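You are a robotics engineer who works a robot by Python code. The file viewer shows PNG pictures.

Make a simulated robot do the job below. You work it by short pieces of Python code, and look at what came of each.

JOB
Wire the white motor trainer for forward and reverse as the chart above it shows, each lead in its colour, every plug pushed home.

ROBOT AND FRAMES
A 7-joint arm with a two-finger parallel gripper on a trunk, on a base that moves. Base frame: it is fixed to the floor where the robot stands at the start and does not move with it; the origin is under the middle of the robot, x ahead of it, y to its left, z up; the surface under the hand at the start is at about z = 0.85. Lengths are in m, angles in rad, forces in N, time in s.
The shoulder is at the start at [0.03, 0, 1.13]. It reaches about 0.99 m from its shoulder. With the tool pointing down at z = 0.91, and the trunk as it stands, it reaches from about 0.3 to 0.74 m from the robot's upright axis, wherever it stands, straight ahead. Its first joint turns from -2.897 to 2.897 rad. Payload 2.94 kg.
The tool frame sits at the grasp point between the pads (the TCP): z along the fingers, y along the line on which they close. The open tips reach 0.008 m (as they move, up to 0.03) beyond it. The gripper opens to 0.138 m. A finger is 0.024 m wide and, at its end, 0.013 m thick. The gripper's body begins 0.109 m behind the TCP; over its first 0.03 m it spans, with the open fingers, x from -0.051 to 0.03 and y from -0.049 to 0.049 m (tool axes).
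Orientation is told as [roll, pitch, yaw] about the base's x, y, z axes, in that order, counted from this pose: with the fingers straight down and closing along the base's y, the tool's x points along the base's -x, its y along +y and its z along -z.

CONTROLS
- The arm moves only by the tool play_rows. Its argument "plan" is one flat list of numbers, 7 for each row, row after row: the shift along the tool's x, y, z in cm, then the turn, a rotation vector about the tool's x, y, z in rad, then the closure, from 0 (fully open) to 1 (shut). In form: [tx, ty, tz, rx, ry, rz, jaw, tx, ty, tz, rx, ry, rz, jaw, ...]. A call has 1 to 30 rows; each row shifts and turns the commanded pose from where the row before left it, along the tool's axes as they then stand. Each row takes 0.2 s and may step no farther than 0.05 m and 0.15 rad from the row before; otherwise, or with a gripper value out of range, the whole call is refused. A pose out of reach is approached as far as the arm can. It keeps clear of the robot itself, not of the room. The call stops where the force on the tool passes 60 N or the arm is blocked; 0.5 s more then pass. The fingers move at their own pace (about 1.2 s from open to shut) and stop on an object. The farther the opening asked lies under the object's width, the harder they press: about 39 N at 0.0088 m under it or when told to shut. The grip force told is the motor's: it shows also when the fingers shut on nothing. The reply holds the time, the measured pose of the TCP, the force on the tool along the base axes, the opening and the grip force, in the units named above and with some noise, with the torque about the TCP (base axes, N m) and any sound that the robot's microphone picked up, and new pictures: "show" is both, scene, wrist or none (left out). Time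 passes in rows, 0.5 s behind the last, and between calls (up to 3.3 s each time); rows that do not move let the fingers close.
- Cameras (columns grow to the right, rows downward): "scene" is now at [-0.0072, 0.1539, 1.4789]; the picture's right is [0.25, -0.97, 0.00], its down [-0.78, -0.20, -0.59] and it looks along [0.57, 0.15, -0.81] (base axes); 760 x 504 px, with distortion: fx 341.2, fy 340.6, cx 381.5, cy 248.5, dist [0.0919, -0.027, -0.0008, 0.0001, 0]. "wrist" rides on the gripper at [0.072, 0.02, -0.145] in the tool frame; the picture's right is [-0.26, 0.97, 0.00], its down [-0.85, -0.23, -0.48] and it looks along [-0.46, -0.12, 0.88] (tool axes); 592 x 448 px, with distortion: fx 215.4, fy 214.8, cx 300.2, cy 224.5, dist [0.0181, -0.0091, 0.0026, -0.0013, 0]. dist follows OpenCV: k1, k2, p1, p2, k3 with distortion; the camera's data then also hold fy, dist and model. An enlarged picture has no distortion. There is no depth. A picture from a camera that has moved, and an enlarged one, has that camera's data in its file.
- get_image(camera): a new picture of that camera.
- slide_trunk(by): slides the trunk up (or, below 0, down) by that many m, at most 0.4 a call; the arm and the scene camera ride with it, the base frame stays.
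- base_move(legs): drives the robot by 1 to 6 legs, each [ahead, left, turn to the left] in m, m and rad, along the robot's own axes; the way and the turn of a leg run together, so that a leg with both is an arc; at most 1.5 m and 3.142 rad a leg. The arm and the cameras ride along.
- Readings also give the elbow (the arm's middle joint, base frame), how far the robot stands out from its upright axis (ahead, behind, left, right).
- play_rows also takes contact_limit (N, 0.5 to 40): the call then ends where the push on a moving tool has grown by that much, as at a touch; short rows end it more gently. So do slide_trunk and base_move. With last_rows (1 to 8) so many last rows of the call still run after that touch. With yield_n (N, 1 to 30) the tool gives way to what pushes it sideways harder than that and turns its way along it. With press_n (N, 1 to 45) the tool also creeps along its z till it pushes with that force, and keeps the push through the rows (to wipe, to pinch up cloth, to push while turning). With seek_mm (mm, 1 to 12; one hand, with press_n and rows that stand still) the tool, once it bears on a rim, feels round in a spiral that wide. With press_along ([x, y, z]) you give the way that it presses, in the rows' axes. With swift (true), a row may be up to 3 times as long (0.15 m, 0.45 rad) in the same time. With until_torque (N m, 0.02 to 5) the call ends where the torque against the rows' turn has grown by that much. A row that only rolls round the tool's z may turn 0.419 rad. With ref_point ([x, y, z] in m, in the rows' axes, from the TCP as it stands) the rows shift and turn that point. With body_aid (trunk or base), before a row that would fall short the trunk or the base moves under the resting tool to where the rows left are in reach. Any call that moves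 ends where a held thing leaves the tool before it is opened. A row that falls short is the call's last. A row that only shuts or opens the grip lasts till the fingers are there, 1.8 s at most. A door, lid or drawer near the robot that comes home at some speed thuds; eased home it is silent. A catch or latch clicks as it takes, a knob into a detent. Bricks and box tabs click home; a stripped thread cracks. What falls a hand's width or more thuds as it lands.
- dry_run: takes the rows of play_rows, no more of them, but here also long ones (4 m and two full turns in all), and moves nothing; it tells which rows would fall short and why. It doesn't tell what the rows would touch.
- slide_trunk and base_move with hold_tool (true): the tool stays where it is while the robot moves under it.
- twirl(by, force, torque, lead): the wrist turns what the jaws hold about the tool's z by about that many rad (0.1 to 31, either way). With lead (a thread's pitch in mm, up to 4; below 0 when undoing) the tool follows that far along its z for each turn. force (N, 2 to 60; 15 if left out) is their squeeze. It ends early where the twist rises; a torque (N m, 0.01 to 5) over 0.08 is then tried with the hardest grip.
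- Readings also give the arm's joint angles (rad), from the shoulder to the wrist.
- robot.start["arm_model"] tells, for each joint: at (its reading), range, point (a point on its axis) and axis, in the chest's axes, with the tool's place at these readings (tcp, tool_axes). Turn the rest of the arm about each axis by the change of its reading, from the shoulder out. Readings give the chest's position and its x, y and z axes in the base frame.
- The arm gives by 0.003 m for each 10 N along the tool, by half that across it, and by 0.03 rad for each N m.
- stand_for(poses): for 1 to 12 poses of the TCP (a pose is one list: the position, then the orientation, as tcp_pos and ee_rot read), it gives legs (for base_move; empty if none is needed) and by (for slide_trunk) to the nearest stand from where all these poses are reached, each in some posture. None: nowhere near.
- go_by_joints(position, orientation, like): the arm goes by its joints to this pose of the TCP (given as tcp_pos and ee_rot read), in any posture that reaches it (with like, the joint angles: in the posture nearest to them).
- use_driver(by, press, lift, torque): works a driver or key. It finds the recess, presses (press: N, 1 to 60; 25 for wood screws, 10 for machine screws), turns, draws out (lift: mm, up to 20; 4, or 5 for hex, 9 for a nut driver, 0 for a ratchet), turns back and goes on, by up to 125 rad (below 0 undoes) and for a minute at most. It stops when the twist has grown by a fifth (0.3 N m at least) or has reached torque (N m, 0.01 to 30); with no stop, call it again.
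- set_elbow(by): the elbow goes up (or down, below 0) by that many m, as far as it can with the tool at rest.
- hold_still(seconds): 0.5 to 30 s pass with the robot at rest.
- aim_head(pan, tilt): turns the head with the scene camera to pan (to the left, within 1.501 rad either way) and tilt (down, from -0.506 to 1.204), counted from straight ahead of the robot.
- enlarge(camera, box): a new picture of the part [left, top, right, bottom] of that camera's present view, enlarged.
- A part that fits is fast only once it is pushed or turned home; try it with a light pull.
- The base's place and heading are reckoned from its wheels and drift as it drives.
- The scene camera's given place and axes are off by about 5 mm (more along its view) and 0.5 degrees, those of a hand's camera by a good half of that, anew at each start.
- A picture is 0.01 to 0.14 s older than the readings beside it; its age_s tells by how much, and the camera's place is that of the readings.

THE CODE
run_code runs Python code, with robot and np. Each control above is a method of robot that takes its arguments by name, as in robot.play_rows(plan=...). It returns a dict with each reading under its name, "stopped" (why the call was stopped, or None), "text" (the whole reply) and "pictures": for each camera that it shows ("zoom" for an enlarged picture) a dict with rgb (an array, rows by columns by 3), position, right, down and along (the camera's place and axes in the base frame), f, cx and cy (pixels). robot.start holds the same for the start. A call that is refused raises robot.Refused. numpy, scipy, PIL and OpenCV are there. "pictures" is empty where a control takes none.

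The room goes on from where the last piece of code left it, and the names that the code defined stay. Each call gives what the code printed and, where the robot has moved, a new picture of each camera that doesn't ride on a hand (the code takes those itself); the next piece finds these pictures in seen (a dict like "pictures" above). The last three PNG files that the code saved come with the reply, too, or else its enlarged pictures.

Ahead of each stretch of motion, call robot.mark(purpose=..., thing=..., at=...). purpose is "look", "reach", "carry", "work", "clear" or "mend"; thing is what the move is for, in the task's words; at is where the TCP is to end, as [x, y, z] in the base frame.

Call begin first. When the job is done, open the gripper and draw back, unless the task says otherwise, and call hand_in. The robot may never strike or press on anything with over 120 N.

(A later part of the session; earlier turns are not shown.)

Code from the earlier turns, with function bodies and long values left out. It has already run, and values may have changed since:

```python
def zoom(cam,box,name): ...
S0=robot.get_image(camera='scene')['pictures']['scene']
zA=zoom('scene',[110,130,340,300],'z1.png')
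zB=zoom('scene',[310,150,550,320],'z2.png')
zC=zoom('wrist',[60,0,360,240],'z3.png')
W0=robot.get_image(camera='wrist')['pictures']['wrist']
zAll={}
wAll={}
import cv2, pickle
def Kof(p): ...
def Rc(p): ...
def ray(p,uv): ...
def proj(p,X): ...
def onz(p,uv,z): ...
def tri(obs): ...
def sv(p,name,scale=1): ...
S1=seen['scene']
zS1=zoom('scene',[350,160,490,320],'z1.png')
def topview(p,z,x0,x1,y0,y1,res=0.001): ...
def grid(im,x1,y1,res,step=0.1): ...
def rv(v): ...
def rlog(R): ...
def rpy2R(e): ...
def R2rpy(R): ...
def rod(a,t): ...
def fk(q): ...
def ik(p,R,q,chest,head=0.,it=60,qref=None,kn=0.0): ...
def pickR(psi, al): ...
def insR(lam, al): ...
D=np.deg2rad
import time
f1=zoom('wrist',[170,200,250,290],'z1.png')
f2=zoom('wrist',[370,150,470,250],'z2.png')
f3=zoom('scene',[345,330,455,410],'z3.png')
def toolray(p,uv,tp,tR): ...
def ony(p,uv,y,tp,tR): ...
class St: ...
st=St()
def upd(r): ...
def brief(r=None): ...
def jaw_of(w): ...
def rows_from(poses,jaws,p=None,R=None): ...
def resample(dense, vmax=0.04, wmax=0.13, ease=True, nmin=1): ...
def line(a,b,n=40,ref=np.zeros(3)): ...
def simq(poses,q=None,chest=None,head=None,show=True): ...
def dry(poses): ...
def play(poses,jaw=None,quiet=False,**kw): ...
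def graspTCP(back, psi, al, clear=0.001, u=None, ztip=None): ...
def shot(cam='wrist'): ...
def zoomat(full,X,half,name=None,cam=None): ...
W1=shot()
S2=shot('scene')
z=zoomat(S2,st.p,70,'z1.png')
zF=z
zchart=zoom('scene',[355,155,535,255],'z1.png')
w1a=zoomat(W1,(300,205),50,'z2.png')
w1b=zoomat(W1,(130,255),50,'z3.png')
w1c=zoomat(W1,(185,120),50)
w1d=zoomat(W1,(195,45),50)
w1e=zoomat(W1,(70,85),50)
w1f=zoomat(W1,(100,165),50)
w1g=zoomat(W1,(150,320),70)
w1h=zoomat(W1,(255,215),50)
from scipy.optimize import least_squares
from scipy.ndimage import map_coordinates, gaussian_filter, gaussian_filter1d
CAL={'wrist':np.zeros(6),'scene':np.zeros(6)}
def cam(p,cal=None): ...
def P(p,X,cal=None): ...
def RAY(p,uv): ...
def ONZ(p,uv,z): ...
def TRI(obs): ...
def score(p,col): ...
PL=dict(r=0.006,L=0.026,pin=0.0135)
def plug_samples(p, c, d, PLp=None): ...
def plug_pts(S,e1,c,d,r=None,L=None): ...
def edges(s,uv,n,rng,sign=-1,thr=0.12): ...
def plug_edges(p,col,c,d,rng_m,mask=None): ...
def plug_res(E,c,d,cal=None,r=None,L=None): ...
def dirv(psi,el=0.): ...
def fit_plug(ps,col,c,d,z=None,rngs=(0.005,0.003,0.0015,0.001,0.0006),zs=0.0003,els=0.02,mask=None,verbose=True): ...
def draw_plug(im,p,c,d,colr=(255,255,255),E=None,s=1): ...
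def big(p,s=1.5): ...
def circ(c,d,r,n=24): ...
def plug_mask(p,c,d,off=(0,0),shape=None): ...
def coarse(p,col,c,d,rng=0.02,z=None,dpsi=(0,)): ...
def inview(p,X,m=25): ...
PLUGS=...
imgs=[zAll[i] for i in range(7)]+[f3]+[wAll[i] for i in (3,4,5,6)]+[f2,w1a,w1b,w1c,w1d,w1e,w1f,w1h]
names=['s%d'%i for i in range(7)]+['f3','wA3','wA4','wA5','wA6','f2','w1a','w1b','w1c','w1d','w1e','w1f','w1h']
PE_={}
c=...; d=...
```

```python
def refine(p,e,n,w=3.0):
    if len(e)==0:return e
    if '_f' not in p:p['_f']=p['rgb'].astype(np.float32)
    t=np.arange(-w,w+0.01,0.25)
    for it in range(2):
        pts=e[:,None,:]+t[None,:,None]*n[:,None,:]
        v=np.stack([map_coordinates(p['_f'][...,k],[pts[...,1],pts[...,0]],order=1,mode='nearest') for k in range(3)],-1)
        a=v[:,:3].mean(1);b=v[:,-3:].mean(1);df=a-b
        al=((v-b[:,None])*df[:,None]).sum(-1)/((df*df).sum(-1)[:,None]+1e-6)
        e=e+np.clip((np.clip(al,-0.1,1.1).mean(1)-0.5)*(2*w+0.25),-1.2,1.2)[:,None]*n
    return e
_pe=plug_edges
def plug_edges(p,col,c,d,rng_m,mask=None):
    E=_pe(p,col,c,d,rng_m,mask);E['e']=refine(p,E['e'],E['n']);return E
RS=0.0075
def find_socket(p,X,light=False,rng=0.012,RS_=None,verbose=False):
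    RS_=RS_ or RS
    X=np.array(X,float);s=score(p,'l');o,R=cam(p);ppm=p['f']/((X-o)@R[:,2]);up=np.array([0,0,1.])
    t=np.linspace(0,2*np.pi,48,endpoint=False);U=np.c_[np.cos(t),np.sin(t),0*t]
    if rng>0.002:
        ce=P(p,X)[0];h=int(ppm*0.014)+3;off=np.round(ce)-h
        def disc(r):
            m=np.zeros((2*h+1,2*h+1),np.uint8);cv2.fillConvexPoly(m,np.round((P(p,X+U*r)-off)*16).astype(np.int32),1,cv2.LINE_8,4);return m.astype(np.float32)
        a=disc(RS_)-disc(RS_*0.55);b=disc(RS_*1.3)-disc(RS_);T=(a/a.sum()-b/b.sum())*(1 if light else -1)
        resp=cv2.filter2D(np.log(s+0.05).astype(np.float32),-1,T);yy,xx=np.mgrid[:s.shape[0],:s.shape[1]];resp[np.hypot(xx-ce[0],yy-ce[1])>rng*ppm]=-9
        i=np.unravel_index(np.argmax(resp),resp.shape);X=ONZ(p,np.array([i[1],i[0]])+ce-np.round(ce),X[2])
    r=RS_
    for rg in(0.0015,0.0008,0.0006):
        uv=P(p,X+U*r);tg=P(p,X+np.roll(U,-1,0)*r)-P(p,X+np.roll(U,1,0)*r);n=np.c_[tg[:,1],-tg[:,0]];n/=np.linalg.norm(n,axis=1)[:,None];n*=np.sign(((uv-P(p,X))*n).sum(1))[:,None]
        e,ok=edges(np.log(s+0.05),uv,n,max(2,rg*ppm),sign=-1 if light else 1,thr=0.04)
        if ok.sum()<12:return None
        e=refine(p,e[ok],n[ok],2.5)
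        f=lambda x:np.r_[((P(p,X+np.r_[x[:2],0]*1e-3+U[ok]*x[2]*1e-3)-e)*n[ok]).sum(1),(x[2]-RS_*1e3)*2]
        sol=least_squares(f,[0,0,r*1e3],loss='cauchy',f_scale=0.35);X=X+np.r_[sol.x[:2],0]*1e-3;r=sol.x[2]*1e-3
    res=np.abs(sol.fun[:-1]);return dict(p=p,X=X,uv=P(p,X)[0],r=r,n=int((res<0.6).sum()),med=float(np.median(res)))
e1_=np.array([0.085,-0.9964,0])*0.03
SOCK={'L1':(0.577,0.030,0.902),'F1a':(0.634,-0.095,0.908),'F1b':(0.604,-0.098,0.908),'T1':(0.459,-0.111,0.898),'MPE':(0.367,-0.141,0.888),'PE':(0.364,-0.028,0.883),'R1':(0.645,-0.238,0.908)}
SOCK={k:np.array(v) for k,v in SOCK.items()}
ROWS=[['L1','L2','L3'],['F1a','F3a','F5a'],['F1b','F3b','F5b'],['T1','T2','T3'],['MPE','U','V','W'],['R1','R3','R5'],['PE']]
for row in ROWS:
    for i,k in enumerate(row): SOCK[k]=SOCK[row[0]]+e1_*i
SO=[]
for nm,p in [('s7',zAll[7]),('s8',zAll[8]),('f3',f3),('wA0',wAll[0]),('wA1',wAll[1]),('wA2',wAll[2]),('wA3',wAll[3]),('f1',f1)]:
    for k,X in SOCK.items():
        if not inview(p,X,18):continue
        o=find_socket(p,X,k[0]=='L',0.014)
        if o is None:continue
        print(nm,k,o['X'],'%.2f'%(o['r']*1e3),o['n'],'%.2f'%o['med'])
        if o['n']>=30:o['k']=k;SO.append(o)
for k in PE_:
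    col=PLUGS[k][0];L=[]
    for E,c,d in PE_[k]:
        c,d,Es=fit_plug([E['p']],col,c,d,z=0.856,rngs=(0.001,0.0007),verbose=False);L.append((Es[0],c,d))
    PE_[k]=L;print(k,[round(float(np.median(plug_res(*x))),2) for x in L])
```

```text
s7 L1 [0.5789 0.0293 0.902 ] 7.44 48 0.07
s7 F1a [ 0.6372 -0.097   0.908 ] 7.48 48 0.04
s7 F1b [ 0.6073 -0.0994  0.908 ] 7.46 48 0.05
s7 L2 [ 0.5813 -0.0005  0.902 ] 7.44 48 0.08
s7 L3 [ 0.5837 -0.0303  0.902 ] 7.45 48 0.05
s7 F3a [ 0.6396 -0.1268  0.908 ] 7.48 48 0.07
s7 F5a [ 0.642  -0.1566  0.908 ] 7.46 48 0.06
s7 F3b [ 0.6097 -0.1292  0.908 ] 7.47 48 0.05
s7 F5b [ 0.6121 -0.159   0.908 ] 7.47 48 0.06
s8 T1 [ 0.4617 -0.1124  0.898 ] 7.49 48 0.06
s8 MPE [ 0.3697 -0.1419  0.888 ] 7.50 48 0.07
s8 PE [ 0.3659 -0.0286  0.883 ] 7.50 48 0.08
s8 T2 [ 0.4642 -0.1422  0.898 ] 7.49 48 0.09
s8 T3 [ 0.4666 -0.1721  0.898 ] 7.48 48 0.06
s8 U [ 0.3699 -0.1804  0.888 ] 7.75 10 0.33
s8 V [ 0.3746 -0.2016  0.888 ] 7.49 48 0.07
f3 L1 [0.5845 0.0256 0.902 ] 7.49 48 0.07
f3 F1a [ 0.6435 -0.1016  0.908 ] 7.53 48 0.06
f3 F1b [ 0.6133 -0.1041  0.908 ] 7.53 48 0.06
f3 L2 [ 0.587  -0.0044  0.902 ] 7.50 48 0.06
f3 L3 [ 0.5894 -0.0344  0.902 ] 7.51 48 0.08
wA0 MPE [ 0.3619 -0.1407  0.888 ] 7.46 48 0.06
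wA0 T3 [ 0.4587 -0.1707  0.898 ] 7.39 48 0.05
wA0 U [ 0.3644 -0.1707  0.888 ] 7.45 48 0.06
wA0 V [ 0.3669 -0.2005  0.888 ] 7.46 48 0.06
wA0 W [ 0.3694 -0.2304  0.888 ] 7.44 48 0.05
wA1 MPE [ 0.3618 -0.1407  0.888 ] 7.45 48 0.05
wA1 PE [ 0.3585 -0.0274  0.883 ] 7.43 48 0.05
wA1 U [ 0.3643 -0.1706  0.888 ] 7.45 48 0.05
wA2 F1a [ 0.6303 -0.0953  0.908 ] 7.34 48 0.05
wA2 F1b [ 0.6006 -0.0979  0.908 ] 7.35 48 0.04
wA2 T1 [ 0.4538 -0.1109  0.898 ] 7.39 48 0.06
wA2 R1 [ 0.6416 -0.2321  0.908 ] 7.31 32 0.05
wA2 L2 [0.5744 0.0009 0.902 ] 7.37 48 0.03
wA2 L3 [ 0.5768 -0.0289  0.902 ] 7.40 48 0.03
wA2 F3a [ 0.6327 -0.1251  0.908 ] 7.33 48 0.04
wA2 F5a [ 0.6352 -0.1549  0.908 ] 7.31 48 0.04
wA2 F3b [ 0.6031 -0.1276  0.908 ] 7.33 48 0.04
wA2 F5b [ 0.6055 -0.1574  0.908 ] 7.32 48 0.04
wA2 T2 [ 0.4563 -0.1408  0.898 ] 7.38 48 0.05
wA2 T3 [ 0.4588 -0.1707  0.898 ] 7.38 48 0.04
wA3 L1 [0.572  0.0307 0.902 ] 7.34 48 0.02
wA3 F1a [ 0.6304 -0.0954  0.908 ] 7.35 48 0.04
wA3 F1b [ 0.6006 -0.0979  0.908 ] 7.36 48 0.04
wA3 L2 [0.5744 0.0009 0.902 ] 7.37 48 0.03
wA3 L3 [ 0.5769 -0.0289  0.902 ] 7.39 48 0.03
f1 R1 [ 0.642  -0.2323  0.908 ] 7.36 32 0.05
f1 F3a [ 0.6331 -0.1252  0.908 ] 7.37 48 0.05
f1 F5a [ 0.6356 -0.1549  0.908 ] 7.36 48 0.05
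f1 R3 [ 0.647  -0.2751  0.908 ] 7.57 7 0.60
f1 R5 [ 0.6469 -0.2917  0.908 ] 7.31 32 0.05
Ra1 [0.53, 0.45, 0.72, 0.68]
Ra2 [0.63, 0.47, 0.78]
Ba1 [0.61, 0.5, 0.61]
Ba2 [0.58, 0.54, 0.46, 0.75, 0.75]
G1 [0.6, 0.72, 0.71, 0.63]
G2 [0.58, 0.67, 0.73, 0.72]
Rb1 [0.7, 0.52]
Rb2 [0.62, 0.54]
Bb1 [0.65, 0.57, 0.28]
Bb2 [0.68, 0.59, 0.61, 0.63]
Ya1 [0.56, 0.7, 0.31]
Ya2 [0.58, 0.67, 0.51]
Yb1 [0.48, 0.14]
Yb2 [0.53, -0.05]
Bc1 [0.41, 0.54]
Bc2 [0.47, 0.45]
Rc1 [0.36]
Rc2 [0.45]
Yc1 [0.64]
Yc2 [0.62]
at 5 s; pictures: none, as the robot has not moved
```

```python
def gid(p): return (p['cam'],)+tuple(np.round(p['along'],2)+0.)+tuple(np.round(p['position'],2)+0.)
def cam(p,cal=None):
    cal=cal or CAL;d=cal[p['cam']]
    if '_R' not in p: p['_R']=Rc(p)
    if 'g' in p and p['g'] in cal: d=d+cal[p['g']]
    R=p['_R'];a=np.linalg.norm(d[3:])
    return np.array(p['position'],float)+R@d[:3],R@(rod(d[3:]/a,a) if a>0 else np.eye(3))
for p in [S0,zA,zB]+list(zAll.values()):p['g']='s0'
for p in [S1,zS1,f3,zchart,S2,zF]:p['g']='s1'
for p in [W0,f1,f2,zC]+list(wAll.values()):p['g']='w0'
for p in [W1,w1a,w1b,w1c,w1d,w1e,w1f,w1g,w1h]:p['g']='w1'
print([ (p['position'],p['along']) for p in (W0,f1,wAll[0],W1,w1a,w1b,S1,f3,S2,zF)])
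ROWOF={k:(i,j) for i,row in enumerate(ROWS) for j,k in enumerate(row)}
def BA(SO,PE_,groups,verbose=True,extra=None):
    pk=[k for k in PE_ if len(PE_[k])>=2]
    x0=[CAL['wrist']*1e3,CAL['scene']*1e3]+[CAL.get(g,np.zeros(6))*1e3 for g in groups]
    x0+=[[np.arctan2(*(SOCK['L3']-SOCK['L1'])[[0,1]]*[1,-1])*1e3]]+[SOCK[r[0]]*1e3 for r in ROWS]+[[856,PL['r']*1e3,PL['L']*1e3]]
    for k in pk:
        c=np.mean([e[1] for e in PE_[k]],0);d=np.mean([e[2] for e in PE_[k]],0);x0.append([c[0]*1e3,c[1]*1e3,np.arctan2(d[1],d[0])*30,0])
    x0=np.concatenate(x0)
    def un(x):
        x=x*1e-3;cal={'wrist':x[:6],'scene':x[6:12]};i=12
        for g in groups: cal[g]=x[i:i+6];i+=6
        th=x[i];i+=1;e=np.array([np.sin(th),-np.cos(th),0])*0.03;ro=x[i:i+21].reshape(7,3);i+=21
        S={k:ro[a]+e*b for k,(a,b) in ROWOF.items()};zp,r,L=x[i:i+3];i+=3;pl={}
        for k in pk:
            el=x[i+3]*1e3/30;d=dirv(x[i+2]*1e3/30,el);pl[k]=(np.array([x[i],x[i+1],zp+0.013*d[2]]),d);i+=4
        return cal,S,th,zp,r,L,pl
    def f(x,parts=False):
        cal,S,th,zp,r,L,pl=un(x)
        a=np.concatenate([(P(o['p'],S[o['k']],cal)[0]-o['uv'])/0.15 for o in SO])
        b=np.concatenate([plug_res(E,*pl[k],cal,r,L)/0.8 for k in pk for E,_,_ in PE_[k]])
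        pr=[cal['wrist']/([0.003]*3+[0.005]*3),cal['scene']/([0.005,0.005,0.008]+[0.009]*3)]
        for g in groups: pr.append(cal[g]/(([0.0003]*3+[0.001]*3) if g[0]=='w' else [0.0007]*3+[0.003]*3))
        pr.append([pl[k][1][2]/0.015 for k in pk])
        pr.append([(S['F1a'][2]-S['F1b'][2])/1e-4,(S['F1a'][2]-S['R1'][2])/1e-4])
        if extra: pr.append(extra(cal,S,zp,r))
        if parts:return a*0.15,b*0.8
        return np.r_[a,b,np.concatenate(pr)]
    sol=least_squares(f,x0,loss='soft_l1',f_scale=2,max_nfev=25)
    out=un(sol.x);a,b=f(sol.x,True);sd=np.sqrt(np.diag(np.linalg.pinv(sol.jac.T@sol.jac)))
    if verbose:
        print('rms sock',np.sqrt(np.mean(a**2)),'plug',np.sqrt(np.mean(b**2)))
        for k,v in out[0].items():print(k,v*1e3)
        print('sd',sd[:12]);print('theta',np.degrees(out[2]),'zp,r,L',out[3:6])
        for r in ROWS:print(r[0],out[1][r[0]])
    return out
t=time.time();out=BA(SO,PE_,['s0','s1','w0','w1']);print(time.time()-t)
for k,(c,d) in out[6].items():print(k,c,np.degrees(np.arctan2(d[1],d[0])).round(1),d[2].round(3))
```

```text
[(array([0.465 , 0.0228, 1.354 ]), array([ 0.46  , -0.123 , -0.8794])), (array([0.465 , 0.0228, 1.354 ]), array([ 0.46  , -0.123 , -0.8794])), (array([0.465 , 0.0228, 1.354 ]), array([ 0.46  , -0.123 , -0.8794])), (array([0.7114, 0.0113, 1.1686]), array([-0.1037,  0.2279, -0.9682])), (array([0.7114, 0.0113, 1.1686]), array([-0.1037,  0.2279, -0.9682])), (array([0.7114, 0.0113, 1.1686]), array([-0.1037,  0.2279, -0.9682])), (array([0.0146, 0.1256, 1.5215]), array([ 0.8953, -0.0896, -0.4364])), (array([0.0146, 0.1256, 1.5215]), array([ 0.8953, -0.0896, -0.4364])), (array([0.0145, 0.1255, 1.5215]), array([ 0.8953, -0.0897, -0.4363])), (array([0.0145, 0.1255, 1.5215]), array([ 0.8953, -0.0897, -0.4363]))]
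rms sock 0.09400991738603028 plug 0.4822670094070059
wrist [-0.3478  1.8637 -2.1021 -1.8718 -1.9499  1.608 ]
scene [-3.5365  2.322  -6.8002 -2.7628  1.2144  0.1129]
s0 [-0.0682 -0.3439 -0.2596  0.3687  0.0197  0.2491]
s1 [ 0.0099  0.1712  0.2242 -0.6472  0.1128 -0.2379]
w0 [-0.0043  0.0534 -0.2604  1.2248 -0.2031  0.2417]
w1 [ 0.091  -0.0269  0.2393 -1.3768  0.1449 -0.1759]
sd [0.6909 0.5429 1.6571 1.0198 0.7667 1.7508 1.1311 1.0941 1.5259 2.1226 2.4237 2.3346]
theta 4.651144908123731 zp,r,L (np.float64(0.8575883261389318), np.float64(0.005799976756572703), np.float64(0.02524723573345042))
L1 [0.5729 0.0295 0.9036]
F1a [ 0.6313 -0.0972  0.9097]
F1b [ 0.6013 -0.0996  0.9097]
T1 [ 0.454  -0.1117  0.9016]
MPE [ 0.3621 -0.1414  0.8915]
R1 [ 0.6425 -0.2346  0.9097]
PE [ 0.3589 -0.0282  0.8855]
37.036927223205566
Ra1 [0.6862 0.1144 0.8577] 85.1 0.005
Ra2 [0.7263 0.111  0.8577] 85.7 0.006
Ba1 [0.6356 0.1037 0.8573] -99.4 -0.018
Ba2 [0.5961 0.1108 0.8574] -99.3 -0.013
G1 [0.4307 0.1222 0.8575] -45.1 -0.005
G2 [0.4022 0.0938 0.8575] -44.7 -0.004
Rb1 [0.3561 0.3467 0.8576] 123.6 0.0
Rb2 [0.3226 0.3247 0.8576] 123.3 0.005
Bb1 [0.5568 0.3367 0.8576] 38.5 -0.001
Bb2 [0.5319 0.3684 0.8576] 38.1 0.002
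Ya1 [0.5937 0.4795 0.8576] -136.7 0.001
Ya2 [0.5661 0.5087 0.8576] -136.3 0.001
Yb1 [0.3073 0.5218 0.8575] -112.7 -0.003
Yb2 [0.2702 0.5373 0.8576] -112.2 -0.003
Bc1 [0.5695 0.7111 0.8573] 70.1 -0.021
Bc2 [0.5316 0.7244 0.8573] 69.7 -0.022
at 5 s; pictures: none, as the robot has not moved
```

```python
def adopt(out):
    global SOCK
    CAL.update(out[0]);SOCK=dict(out[1]);PL['r']=out[4];PL['L']=out[5]
adopt(out);PLP=out[6]
def ONY(p,uv,y):
    o,v=RAY(p,uv);o=p['tR'].T@(o-p['tp']);v=p['tR'].T@v;return o+v*(y-o[1])/v[1]
for uv in [(304,109),(367,226),(203,226),(282,357)]: print('R',ONY(f1,uv,-0.0691))
for uv in [(154,124),(163,254),(254,187),(255,340)]: print('L',ONY(f2,uv,0.0691))
for uv in [(186,167),(232,308),(151,272),(210,418)]: print('R26',ONY(w1a,uv,-0.013))
zF['tp']=W1['tp'];zF['tR']=W1['tR']
for uv,y in [((322,241),0.013),((343,259),0.013),((318,287),-0.022),((363,321),-0.024)]: print('scene',ONY(zF,uv,y))
X,e=TRI([(w1a,(363,120)),(zF,(322,241))]);print(W1['tR'].T@(X-W1['tp']),e)
zF2=zoomat(S2,st.p+st.R[:,2]*0.01,32,'z1.png');zF2['g']='s1'
zG=zoomat(S2,st.p-st.R[:,2]*0.13,64,'z2.png');zG['g']='s1'
w1i=zoomat(W1,(295,205),35,'z3.png');w1i['g']='w1'
```

```text
R [ 0.0118 -0.0691  0.0053]
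R [-0.0117 -0.0691  0.0057]
R [ 0.0131 -0.0691 -0.0299]
R [-0.0096 -0.0691 -0.0301]
L [0.012  0.0691 0.0038]
L [-0.0116  0.0691  0.0045]
L [ 0.0143  0.0691 -0.0317]
L [-0.0091  0.0691 -0.0305]
R26 [ 0.0145 -0.013   0.025 ]
R26 [-0.0085 -0.013   0.0242]
R26 [ 0.0173 -0.013  -0.0156]
R26 [-0.0048 -0.013  -0.0128]
scene [0.0146 0.013  0.0264]
scene [0.0006 0.013  0.028 ]
scene [ 0.0158 -0.022   0.0266]
scene [-0.0107 -0.024   0.0269]
[0.0143 0.0131 0.0264] [0.0002 0.0002]
at 5 s; pictures: z1.png, z2.png, z3.png
```

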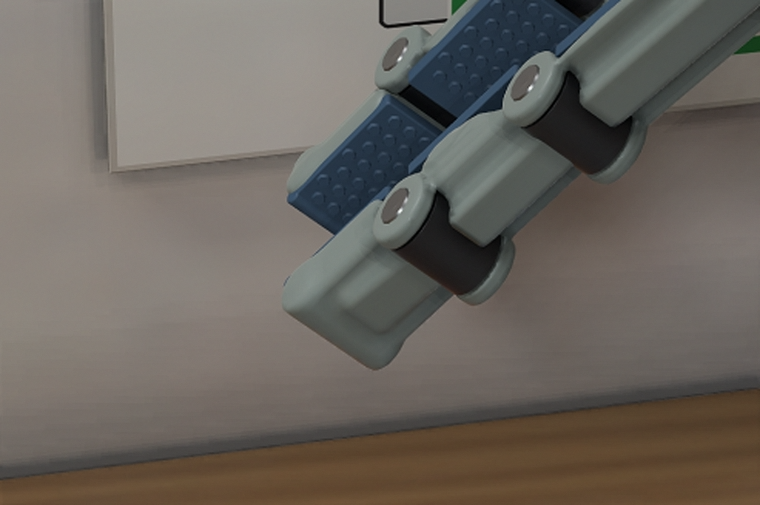

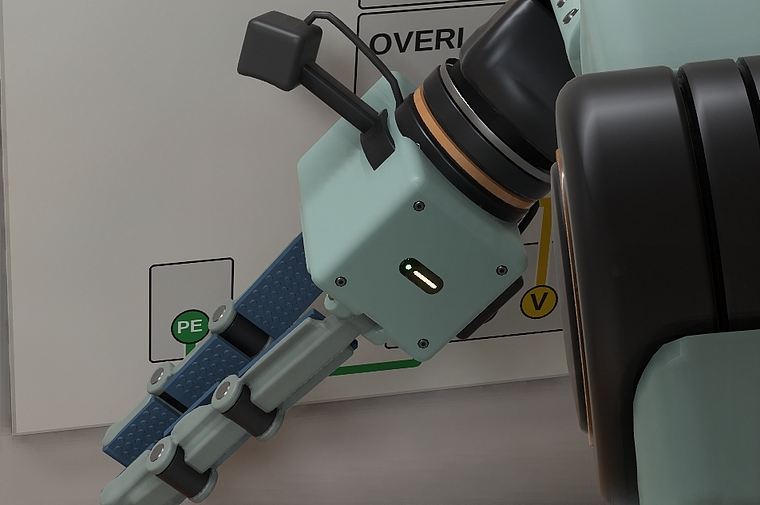

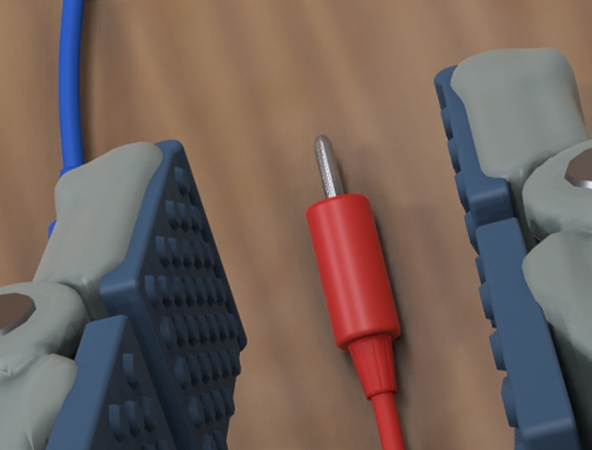

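```python
def ONX(p,uv,x):
    o,v=RAY(p,uv);o=p['tR'].T@(o-p['tp']);v=p['tR'].T@v;return o+v*(x-o[0])/v[0]
X,e=TRI([(w1a,(489,181)),(zF2,(396,52))]) if False else (None,None)
zF2['tp']=W1['tp'];zF2['tR']=W1['tR']
X,e=TRI([(w1a,(489,181)),(zF2,(396,52))]);Xt=W1['tR'].T@(X-W1['tp']);print(Xt,e)
X,e=TRI([(w1a,(51,290)),(zF2,(395,205))]);print(W1['tR'].T@(X-W1['tp']),e)
for uv in [(489,181),(562,190),(426,210),(568,346),(476,375),(460,115),(378,120)]: print(uv,ONX(w1a,uv,Xt[0]-0.001))
for uv,y in [((395,205),-0.024),((485,300),-0.024),((525,82),-0.024),((620,178),-0.024),((375,369),-0.024),((284,292),-0.024)]:print('sc',ONY(zF2,uv,y))
print('breaker',ONZ(f3,(288,194),0.9036),ONZ(f3,(533,159),0.9036),'board',ONZ(f3,(247,243),0.8635))
for uv in [(424,360),(530,255),(302,165),(240,65),(275,12),(320,30),(290,92)]: print(uv,ONY(zG,uv,-0.049 if uv[0]>400 else 0.02 if uv[1]<100 else 0.049))
```

```text
[ 0.0152  0.0266 -0.0092] [0.0002 0.0002]
[ 0.0151 -0.0272 -0.0088] [0.0002 0.0002]
(489, 181) [ 0.0142  0.0267 -0.0064]
(562, 190) [ 0.0142  0.034  -0.014 ]
(426, 210) [ 0.0142  0.0188 -0.0102]
(568, 346) [ 0.0142  0.0283 -0.0474]
(476, 375) [ 0.0142  0.0199 -0.0487]
(460, 115) [0.0142 0.0261 0.0182]
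(378, 120) [0.0142 0.0151 0.0247]
sc [ 0.0135 -0.024  -0.0071]
sc [-0.0161 -0.024  -0.0008]
sc [ 0.013  -0.024  -0.0468]
sc [-0.017  -0.024  -0.0416]
sc [-0.0102 -0.024   0.0274]
sc [ 0.0168 -0.024   0.0243]
breaker [0.6422 0.055  0.9036] [ 0.6512 -0.0423  0.9036] board [0.6586 0.0693 0.8635]
(424, 360) [-0.024  -0.049  -0.1186]
(530, 255) [-0.022  -0.049  -0.1771]
(302, 165) [ 0.0264  0.049  -0.1156]
(240, 65) [ 0.0863  0.02   -0.1434]
(275, 12) [ 0.091  0.02  -0.169]
(320, 30) [ 0.0727  0.02   -0.1745]
(290, 92) [ 0.0637  0.02   -0.1472]
at 5 s; pictures: none, as the robot has not moved
```

```python
ZTIP=0.029
def grasp_pose(c,psi,al,clear=0.001,margin=0.003,el=0.):
    R=pickR(psi,al);R=rod(R[:,1],0)@R
    d=dirv(psi,el);n=dirv(psi,el+np.pi/2)
    z=np.cos(al)*d-np.sin(al)*n;x=np.sin(al)*d+np.cos(al)*n;R=np.array([x,np.cross(z,x),z]).T
    C1=c-d*(0.024*np.sin(al)+margin)-n*(0.006-clear)
    return C1-R@np.array([-0.012,0,ZTIP]),R
c,d=PLP['Ra1'];g=grasp_pose(np.r_[c[:2],0.8568],np.arctan2(d[1],d[0]),D(50));print(g[0])
tgt=(g[0]+[0,0,0.02],g[1])
path=resample(line((st.p,st.R),tgt),vmax=0.03)
play(path,jaw_of(0.021),contact_limit=None) if False else play(path,jaw_of(0.021))
W2=shot();w2a=zoomat(W2,c,50,'z1.png');sv(W2,'w.png',2)
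S3=shot('scene');s3a=zoomat(S3,c-d*0.03,50,'z2.png');s3a['g']='s1'
```

```text
[0.6836 0.0837 0.8817]
t 6.2 stop: None | p [0.6826, 0.0824, 0.9022] rpy [0.005, 0.703, -1.651] F [0.1, 1.0, -0.2] M [0.0, 0.03, 0.0] w 0.0214 gf 0.1 q [0.047, 1.075, -0.192, 1.084, 0.942, 1.237, 1.066]
   > joints allow a turn about the tool's z of: [1.92, -4.887]
   err [-1.  -1.3  0.5] [ 0.0045 -0.0042  0.0015]
at 6 s; pictures: scene, z1.png, w.png, z2.png
```

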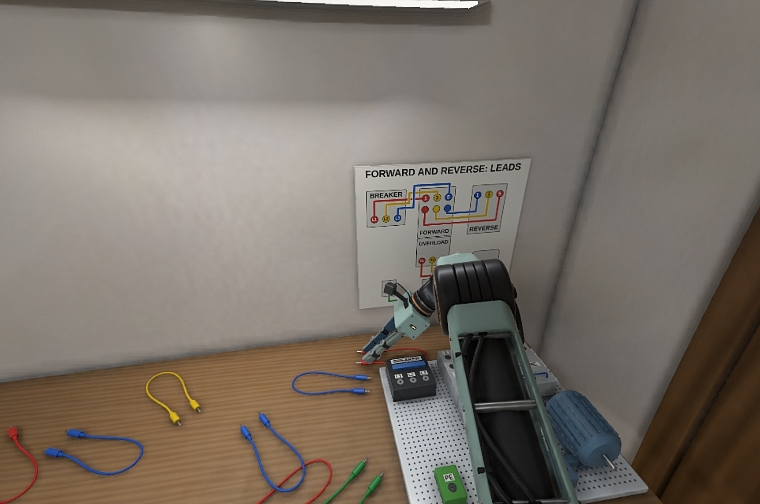

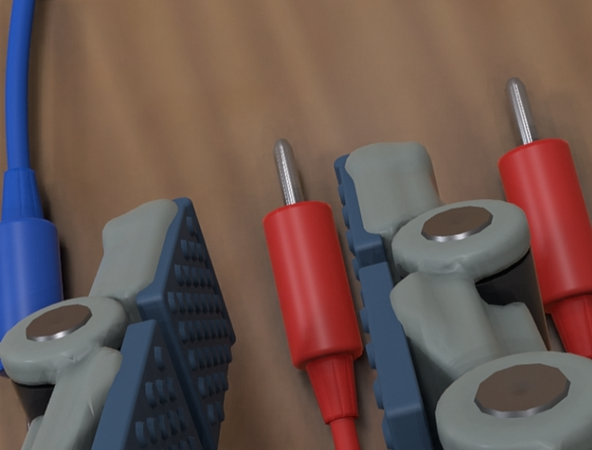

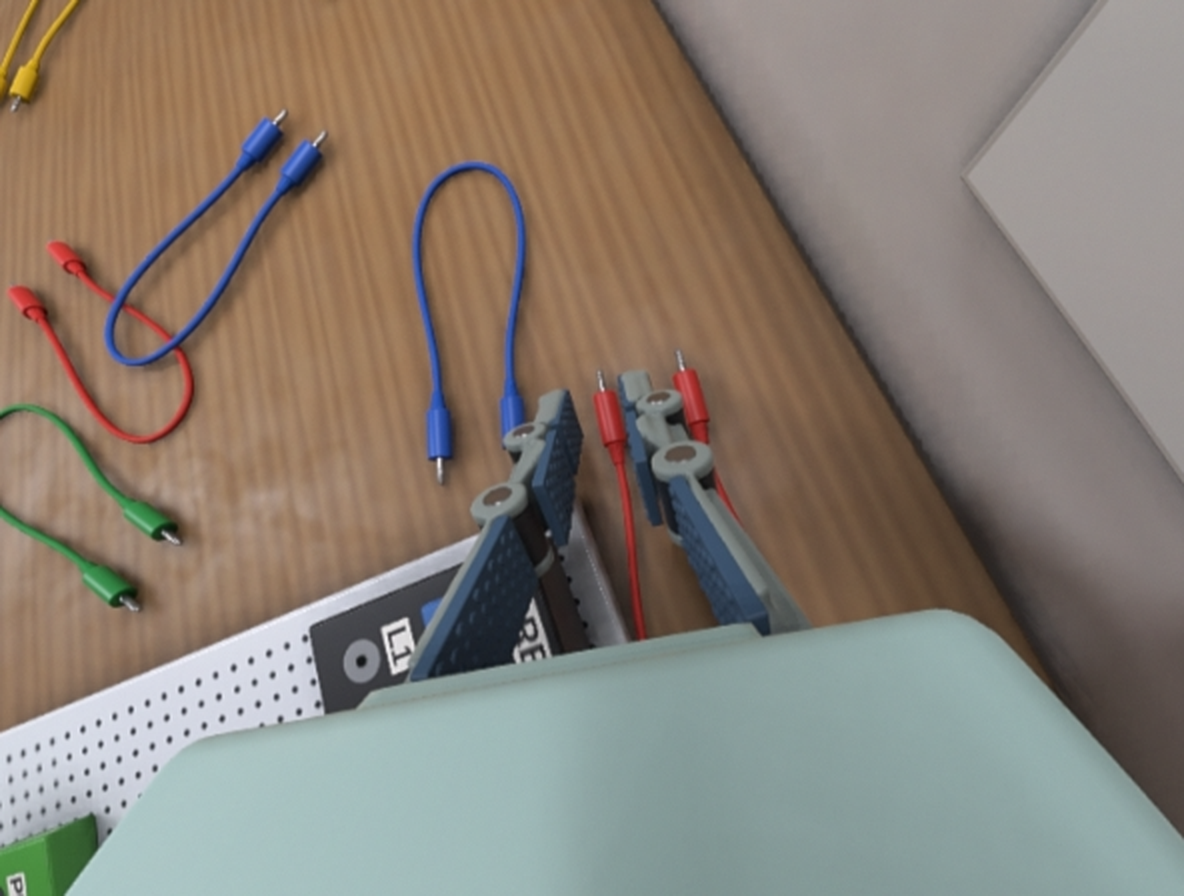

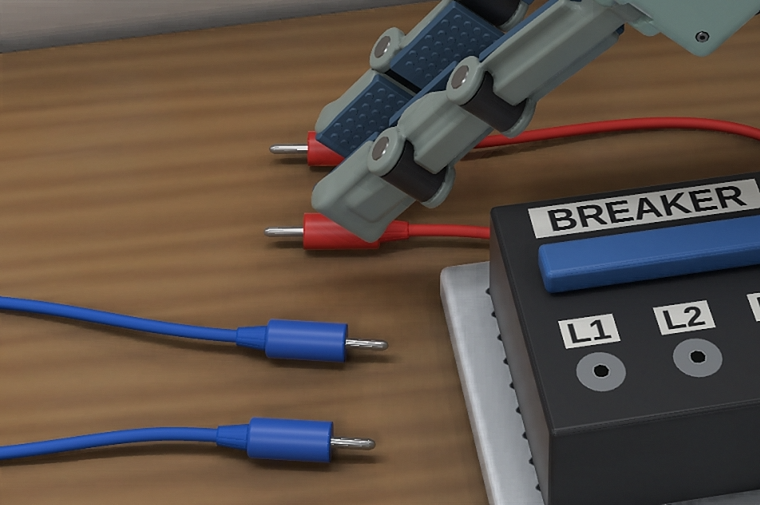

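```python
def add_obs(full,g,plugs=(),socks=(),half=50):
    full['g']=g
    for k in plugs:
        c,d=PLP[k]
        if not inview(full,c,8):continue
        z=zoomat(full,c-d*0.013,half);z['g']=g
        c2,d2,sc=coarse(z,PLUGS[k][0],c,d,0.006,c[2]);c2,d2,Es=fit_plug([z],PLUGS[k][0],c2,d2,z=c[2],rngs=(0.002,0.001,0.0007),verbose=False)
        n=len(Es[0]['S']);print(k,(c2-c)*1e3,n,round(sc,2))
        if n>=36:PE_[k].append((Es[0],c2,d2))
    for k in socks:
        if not inview(full,SOCK[k],8):continue
        z=zoomat(full,SOCK[k],half);z['g']=g
        o=find_socket(z,SOCK[k],k[0]=='L',0.006)
        if o is None:continue
        print(k,(o['X']-SOCK[k])*1e3,round(o['r']*1e3,2),o['n'])
        if o['n']>=30:o['k']=k;SO.append(o)
add_obs(W2,'w2',['Ra1','Ba2','G1','G2','Bb1','Bb2','Rb1'],['L1'])
w2a['g']='w2'
for p in (s3a,):p['tp']=st.p.copy();p['tR']=st.R.copy()
# knuckle caps seen by both cameras: they are mirror images in the tool frame
def caps(cal,S,zp,r):
    return [(zp-r-0.85)/0.001]
t=time.time();out=BA(SO,PE_,['s0','s1','w0','w1','w2'],extra=caps);print(time.time()-t)
adopt(out);PLP=out[6];print(PLP['Ra1'])
for a,b in [((457,222),(386,50)),((57,322),(384,152))]:
    X,e=TRI([(w2a,a),(s3a,b)]);print(st.R.T@(X-st.p),e)
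for a,b in [((489,181),(396,52)),((51,290),(395,205))]:
    X,e=TRI([(w1a,a),(zF2,b)]);print(W1['tR'].T@(X-W1['tp']),e)
```

```text
Ra1 [-0.9176 -0.1871  0.6752] 48 0.9
Ba2 [-2.1365  0.3629  0.2232] 47 0.86
G1 [-4.5311  0.057  -0.0298] 51 0.81
G2 [-4.8973 -0.2861  0.0851] 52 0.8
Bb1 [-2.6263  2.5963  0.1802] 52 0.85
Bb2 [-3.4495  3.5451  0.1546] 51 0.88
Rb1 [-5.5132  3.2931  0.4904] 51 0.89
L1 [-2.8214 -0.885   0.    ] 7.54 48
rms sock 0.13175245123211618 plug 0.6251347938245078
wrist [ 0.8741  1.8701 -1.4701 -1.7074 -1.4584  3.2618]
scene [-3.9717  1.9965 -5.982  -2.1014  2.0079  1.2298]
s0 [-0.4078 -0.8042  0.3511  0.8555  0.5315  0.8838]
s1 [-0.0561  0.3453  0.3639 -0.4759  0.3913  0.2392]
w0 [-0.8592  0.9829 -0.1281  0.3509 -1.3447  0.9724]
w1 [ 0.6577 -0.2828 -0.7966 -1.3206  0.1881  0.1993]
w2 [ 1.2199 -0.5596  1.5655  0.9755  1.5714  0.4828]
sd [0.7011 0.6474 1.1427 0.7561 0.7067 1.8281 1.2554 1.0045 1.2069 2.1242 2.4532 2.3708]
theta 4.627091694640874 zp,r,L (np.float64(0.8574544230638249), np.float64(0.005829003198259082), np.float64(0.025212517930828342))
L1 [0.5746 0.0294 0.9034]
F1a [ 0.6324 -0.0973  0.9098]
F1b [ 0.6025 -0.0996  0.9098]
T1 [ 0.4552 -0.1115  0.9014]
MPE [ 0.3633 -0.1409  0.8911]
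R1 [ 0.6432 -0.2346  0.9098]
PE [ 0.3604 -0.0277  0.8852]
51.5547239780426
(array([0.6882, 0.1141, 0.8575]), array([0.0868, 0.9962, 0.0016]))
[ 0.0127  0.0261 -0.0086] [0.001 0.001]
[ 0.013  -0.0231 -0.0085] [0.0009 0.0009]
[ 0.0149  0.0285 -0.0093] [0.0002 0.0002]
[ 0.015  -0.0253 -0.0088] [0.0002 0.0002]
at 6 s; pictures: 064_zoom.png, 065_zoom.png, 066_zoom.png
```

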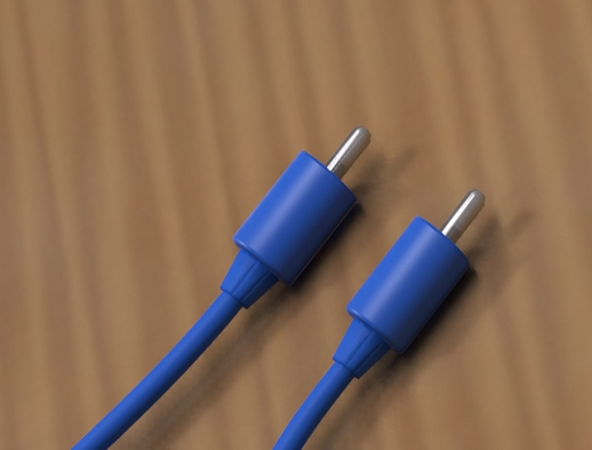

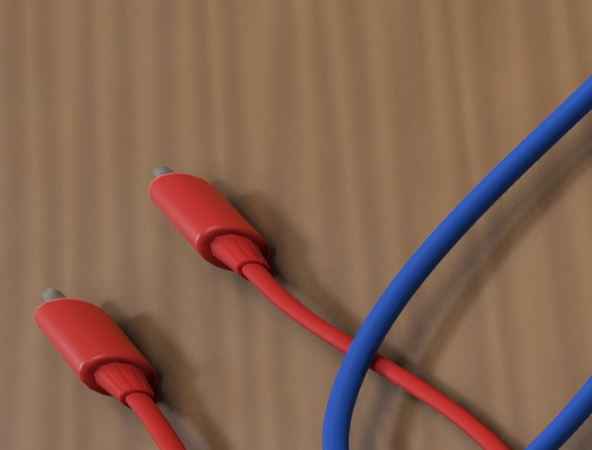

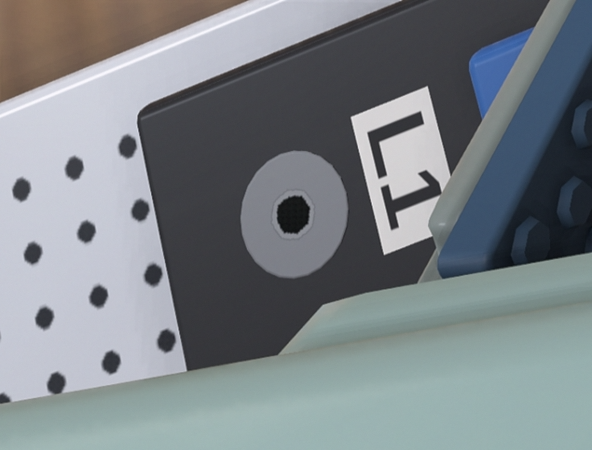

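```python
def midobs():
    O=[]
    for k in PE_:
        if len(PE_[k])<2:continue
        for E,c,d in PE_[k]:
            if len(E['S'])<44:continue
            c,d,Es=fit_plug([E['p']],PLUGS[k][0],*PLP[k],z=None,rngs=(0.0015,0.001,0.0007),verbose=False) if False else (c,d,None)
            # refit freely against the stored edges
            c0,d0=PLP[k];b1=np.cross(d0,[0,0,1.]);b2=np.cross(d0,b1)
            def un(x):
                dd=d0+b1*x[3]*.05+b2*x[4]*.05;return c0+x[:3]*1e-3,dd/np.linalg.norm(dd)
            s=least_squares(lambda x:np.r_[plug_res(E,*un(x)),x[:3]*0.02,x[3]*0.1,x[4]*2],np.zeros(5),loss='soft_l1',f_scale=0.5)
            c,d=un(s.x);O.append(dict(p=E['p'],k=k,uv=P(E['p'],c-d*PL['L']/2)[0]))
    return O
MO=midobs()
def BA2(groups,free_sp=False,free_f=False,sw=(0.0003,0.001),zprior=None):
    pk=sorted({o['k'] for o in MO})
    x0=[CAL['wrist']*1e3,CAL['scene']*1e3]+[np.zeros(6) for g in groups]+[[81,30,0,0]]+[SOCK[r[0]]*1e3 for r in ROWS]+[[857]]+[(PLP[k][0]-PLP[k][1]*0.0126)*1e3 for k in pk]
    x0=np.concatenate(x0)
    def un(x):
        x=x*1e-3;cal={'wrist':x[:6],'scene':x[6:12]};i=12
        for g in groups: cal[g]=x[i:i+6];i+=6
        th,sp,fw,fs=x[i:i+4];i+=4;e=np.array([np.sin(th),-np.cos(th),0])*sp;ro=x[i:i+21].reshape(7,3);i+=21
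        S={k:ro[a]+e*b for k,(a,b) in ROWOF.items()};zp=x[i];i+=1
        for k in pk:S[k]=x[i:i+3];i+=3
        return cal,S,th,sp,fw,fs,zp
    byp={}
    for o in SO+MO: byp.setdefault(id(o['p']),[]).append(o)
    def f(x,parts=False):
        cal,S,th,sp,fw,fs,zp=un(x);a=[]
        for L in byp.values():
            p=L[0]['p'];uv=P(p,np.array([S[o['k']] for o in L]),cal);cc=np.array([p['cx'],p['cy']])
            uv=cc+(uv-cc)*(1+(fw if p['cam']=='wrist' else fs))
            rr=uv-np.array([o['uv'] for o in L])
            if parts: print(p['g'],[o['k'] for o in L],np.round(rr.ravel(),1))
            a.append((rr/np.array([[0.2 if o['k'] in SOCK else 0.5] for o in L])).ravel())
        pr=[cal['wrist']/([0.003]*3+[0.005]*3),cal['scene']/([0.005,0.005,0.008]+[0.009]*3)]
        for g in groups: pr.append(cal[g]/(([sw[0]]*3+[sw[1]]*3) if g[0]=='w' else [0.0007]*3+[0.003]*3))
        pr.append([(S[k][2]-zp)/0.0003 for k in pk])
        pr.append([(S['F1a'][2]-S['F1b'][2])/1e-4,(S['F1a'][2]-S['R1'][2])/1e-4,(sp-0.03)/(0.01 if free_sp else 1e-6),fw/(0.02 if free_f else 1e-6),fs/(0.02 if free_f else 1e-6)])
        if zprior: pr.append([(zp-zprior)/0.0005])
        return np.concatenate(a+pr)
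    sol=least_squares(f,x0,max_nfev=30);out=un(sol.x)
    print('cost',2*sol.cost,'n',len(sol.fun)-len(x0),'sp',out[3],'fw,fs',out[4:6],'zp',out[6])
    for k,v in out[0].items():print('  ',k,v*1e3)
    print('  ',out[1]['L1'],out[1]['Ra1'])
    return out,f,sol
G_=['s0','s1','w0','w1','w2']
o1=BA2(G_);o2=BA2(G_,True);o3=BA2(G_,False,True);o4=BA2(G_,sw=(0.002,0.004))
_=o4[1](o4[2].x,True)
```

```text
cost 91.0390573908908 n 153 sp 0.029999879140981046 fw,fs (np.float64(-2.7628775094256022e-09), np.float64(6.411162204813388e-10)) zp 0.8572643459031614
   wrist [ 0.1408  1.8054 -0.589  -1.5619 -0.9671  0.1812]
   scene [-2.4609  2.2182 -5.5884 -2.835   0.2    -0.7238]
   s0 [-0.0356 -0.1921 -0.177   0.556   0.4366 -0.1465]
   s1 [-0.0127  0.2356  0.1343 -0.8725 -0.4148  0.0669]
   w0 [-0.3037  0.1783 -0.7484  0.435  -0.8848  0.1838]
   w1 [ 0.01    0.0723 -0.4186 -1.4004 -0.9168 -0.1308]
   w2 [ 0.2951 -0.2326  1.1611  0.9028  1.7628 -0.0456]
   [0.5734 0.0295 0.9034] [0.6855 0.1018 0.8573]
cost 68.24106092175509 n 153 sp 0.02981166445871787 fw,fs (np.float64(-4.892470015721783e-10), np.float64(6.345217815148524e-10)) zp 0.8598303930476378
   wrist [-0.7848  2.0687 -1.2207 -1.7107 -1.0924 -0.8208]
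   scene [-0.378   1.5788 -3.4915 -2.7373 -0.9175 -1.1809]
   s0 [ 0.2918 -0.459  -0.5176  0.7449  0.7033 -0.5573]
   s1 [-0.2992  0.4899  0.4909 -1.0488 -0.8056  0.4264]
   w0 [ 0.0386 -0.0373  0.0193  0.4064  0.0681  0.375 ]
   w1 [-0.1478  0.1334 -0.5385 -1.4434 -1.3108 -0.3134]
   w2 [ 0.1014 -0.0755  0.5071  0.9686  1.1992 -0.0943]
   [0.573  0.029  0.9056] [0.6844 0.1011 0.8598]
cost 74.86084177445849 n 153 sp 0.029999951188369907 fw,fs (np.float64(-0.005962008251711066), np.float64(-0.0005166281687184768)) zp 0.8575437144837833
   wrist [-0.6826  1.8056  0.95   -1.598  -0.0477 -0.9182]
   scene [-1.7095  2.9929 -6.3935 -2.3547 -0.8504 -1.2969]
   s0 [-0.0062 -0.0498 -0.1774  0.3504  0.2608 -0.3965]
   s1 [-0.0273  0.1085  0.1285 -0.6143 -0.356   0.2532]
   w0 [-0.0994  0.0683 -0.2412  1.0279 -0.6364  0.3013]
   w1 [-0.1369  0.0609 -0.3511 -1.7822 -1.0343 -0.2957]
   w2 [ 0.2295 -0.1111  0.6018  0.6902  1.669  -0.0421]
   [0.5728 0.0294 0.9035] [0.6848 0.1019 0.8575]
cost 49.84953999549942 n 153 sp 0.02999999656389717 fw,fs (np.float64(-9.020250407241736e-12), np.float64(1.9257364809148493e-10)) zp 0.8566054575900044
   wrist [ 0.0838  1.4309 -0.2927 -1.18   -1.0076 -0.2069]
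   scene [-2.3258  2.9282 -6.453  -2.7679 -0.5136 -0.9282]
   s0 [-0.0428 -0.1061 -0.1191  0.4387  0.1912 -0.2894]
   s1 [-0.0028  0.1635  0.0697 -0.7462 -0.2489  0.1862]
   w0 [-0.3557  0.4508 -1.0339  0.9559 -0.2668  0.2808]
   w1 [-0.0271  0.1333 -0.7033 -2.3089 -0.936  -0.3365]
   w2 [ 0.4189  0.052   1.6075  0.5952  0.5585 -0.0785]
   [0.5731 0.0297 0.9026] [0.6853 0.1022 0.8565]
s0 ['L1', 'F1a', 'F1b', 'L2', 'L3', 'F3a', 'F5a', 'F3b', 'F5b'] [ 0.1 -0.   0.   0.  -0.   0.   0.1 -0.   0.1 -0.  -0.  -0.   0.  -0.   0.   0.   0.  -0. ]
s0 ['T1', 'MPE', 'PE', 'T2', 'T3', 'V'] [ 0.  0.  0.  0. -0. -0. -0. -0. -0. -0. -0. -0.]
s1 ['L1', 'F1a', 'F1b', 'L2', 'L3', 'Ra1', 'Ra2', 'Ba1', 'Ba2'] [ 0.1  0.1 -0.  -0.1 -0.1  0.   0.   0.  -0.  -0.   0.3  0.1  0.1  0.   0.1  0.  -0.6 -0.3]
w0 ['MPE', 'T3', 'U', 'V', 'W'] [-0.1 -0.1 -0.   0.1  0.  -0.  -0.  -0.1  0.  -0. ]
w0 ['MPE', 'PE', 'U'] [ 0.   0.1 -0.   0.   0.   0.1]
w0 ['F1a', 'F1b', 'T1', 'R1', 'L2', 'L3', 'F3a', 'F5a', 'F3b', 'F5b', 'T2', 'T3'] [ 0.1  0.2  0.1  0.  -0.  -0.1  0.1  0.4  0.1  0.   0.1  0.1  0.   0.3  0.   0.3 -0.   0.1 -0.   0.1  0.  -0.  -0.  -0. ]
w0 ['L1', 'F1a', 'F1b', 'L2', 'L3', 'Ra1', 'Ra2', 'Ba1', 'Ba2'] [ 0.1 -0.1  0.   0.1 -0.  -0.1  0.1 -0.1  0.  -0.  -0.5  0.1 -0.2  0.1 -0.5 -0.  -0.2 -0. ]
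w0 ['R1', 'F3a', 'F5a', 'R5'] [-0.  -0.2 -0.1 -0.4 -0.1 -0.3 -0.  -0. ]
w2 ['L1'] [ 0. -0.]
s0 ['Ra1', 'Ra2', 'Ba1', 'Ba2'] [ 0.1  0.1 -0.2 -0.  -0.4 -0.2 -1.  -0.7]
w1 ['Ra1'] [0.1 0.3]
w2 ['Ra1'] [-0.1 -0.5]
s0 ['Ba2', 'G1', 'G2', 'Rb1', 'Rb2', 'Bb1', 'Bb2'] [-0.6 -0.   0.3  0.1  0.1  0.  -0.1 -0.1 -0.1 -0.   0.3  0.6  0.3  0.6]
w2 ['Ba2'] [0.  0.9]
s0 ['G1', 'G2'] [ 0.1  0.1 -0.1  0. ]
w0 ['G1', 'G2'] [-0.1  0.1 -0.1  0.1]
w1 ['G1', 'G2'] [ 0.  -0.1 -0.  -0.1]
w2 ['G1'] [-0.1 -0.2]
w2 ['G2'] [-0. -0.]
w1 ['Rb1', 'Rb2'] [-0.  -0.   0.   0.1]
w2 ['Rb1'] [0.  0.1]
w0 ['Bb1', 'Bb2'] [-0.2  0.1 -0.1  0. ]
w1 ['Bb1', 'Bb2'] [-0.  -0.3 -0.1 -0.2]
w2 ['Bb1'] [-0.  -0.1]
w0 ['Bb2', 'Ya1', 'Ya2'] [-0.  -0.1  0.3  0.1  0.2 -0.1]
w2 ['Bb2'] [ 0.1 -0.1]
s0 ['Ya1', 'Ya2'] [0.1 0.  0.1 0. ]
w1 ['Ya1', 'Ya2'] [-0.   0.1  0.1  0. ]
s0 ['Yb1', 'Yb2'] [-0.  -0.1 -0.1 -0.1]
w1 ['Yb1', 'Yb2'] [-0.   0.1 -0.1  0.1]
s0 ['Bc1', 'Bc2'] [-0.  -0.  -0.  -0.1]
s0 ['Bc2'] [0.  0.2]
at 6 s; pictures: none, as the robot has not moved
```

```python
out=o4[0];CAL.update(out[0]);SOCK={k:out[1][k] for k in SOCK}
for k in PLP:
    if k in out[1]: PLP[k]=(out[1][k]+PLP[k][1]*0.0126,PLP[k][1])
# plug size from the near views
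Ls=[]
for k in PE_:
    for E,c,d in PE_[k]:
        if E['p']['g'] in('w1','w2') and len(E['S'])>=44 and k in out[1]:
            m=out[1][k];d0=PLP[k][1]
            def f(x):
                dd=dirv(np.arctan2(d0[1],d0[0])+x[2]*.05);L=x[4]*1e-3
                return plug_res(E,m+np.r_[x[:2],0]*1e-3+dd*L/2,dd,None,x[3]*1e-3,L)
            s=least_squares(f,[0,0,0,5.8,25.3],loss='soft_l1',f_scale=.5);print(k,E['p']['g'],s.x.round(2),round(E['ppm']))
def raw(p):
    q={k:v for k,v in p.items() if k!='g'};return q
w2r=raw(w2a)
c,d,Es=fit_plug([w2r],'r',*PLP['Ra1'],rngs=(0.003,0.0015,0.001,0.0006))
c,d,Es=fit_plug([w2r],'r',c,d,z=0.857,zs=0.002,els=0.004,rngs=(0.001,0.0006))
sv(draw_plug(big(w2r,2),w2r,c,d,s=2),'z1.png')
for uv in [(457,222),(57,322)]: print(ONX(w2r,uv,0.015))
```

```text
Ra1 w1 [-0.    0.07  0.07  5.82 25.47] 3859
Ra1 w2 [-0.   -0.09  0.13  5.91 25.42] 5898
Ba2 w2 [ 0.04  0.04  0.    5.91 23.61] 5651
G1 w1 [-0.02 -0.03  0.14  5.83 25.37] 3579
G1 w2 [ 0.02 -0.04  0.08  5.84 25.17] 5215
G2 w1 [-0.   -0.03  0.09  5.82 25.32] 3615
G2 w2 [ 0.04 -0.04  0.09  5.91 24.91] 5205
Rb1 w1 [ 0.    0.    0.07  5.83 24.92] 3049
Rb1 w2 [-0.02  0.04  0.16  5.84 25.42] 4033
Rb2 w1 [-0.01  0.04  0.2   5.83 25.16] 3061
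Bb1 w1 [ 0.01 -0.08 -0.09  5.93 25.31] 3245
Bb1 w2 [-0.02 -0.03 -0.1   5.83 25.44] 4503
Bb2 w1 [ 0.01 -0.1   0.02  5.82 25.21] 3166
Bb2 w2 [-0.01 -0.03  0.46  5.89 25.21] 4305
Ya1 w1 [-0.02  0.02 -0.    5.92 25.05] 2987
Ya2 w1 [-0.04  0.    0.02  5.88 25.13] 2921
Yb1 w1 [-0.01 -0.04 -0.1   5.97 25.01] 2636
Yb2 w1 [-0.01 -0.05 -0.14  6.03 24.92] 2595
plug [0.686  0.1135 0.86  ] dir [ 0.073  0.994 -0.075] psi 85.8 el -4.3 [(48, 0.11)]
plug [0.6861 0.1138 0.8601] dir [ 0.08   0.997 -0.   ] psi 85.4 el -0.0 [(48, 0.23)]
[ 0.015   0.0241 -0.0105]
[ 0.015  -0.0245 -0.0102]
at 6 s; pictures: z1.png
```

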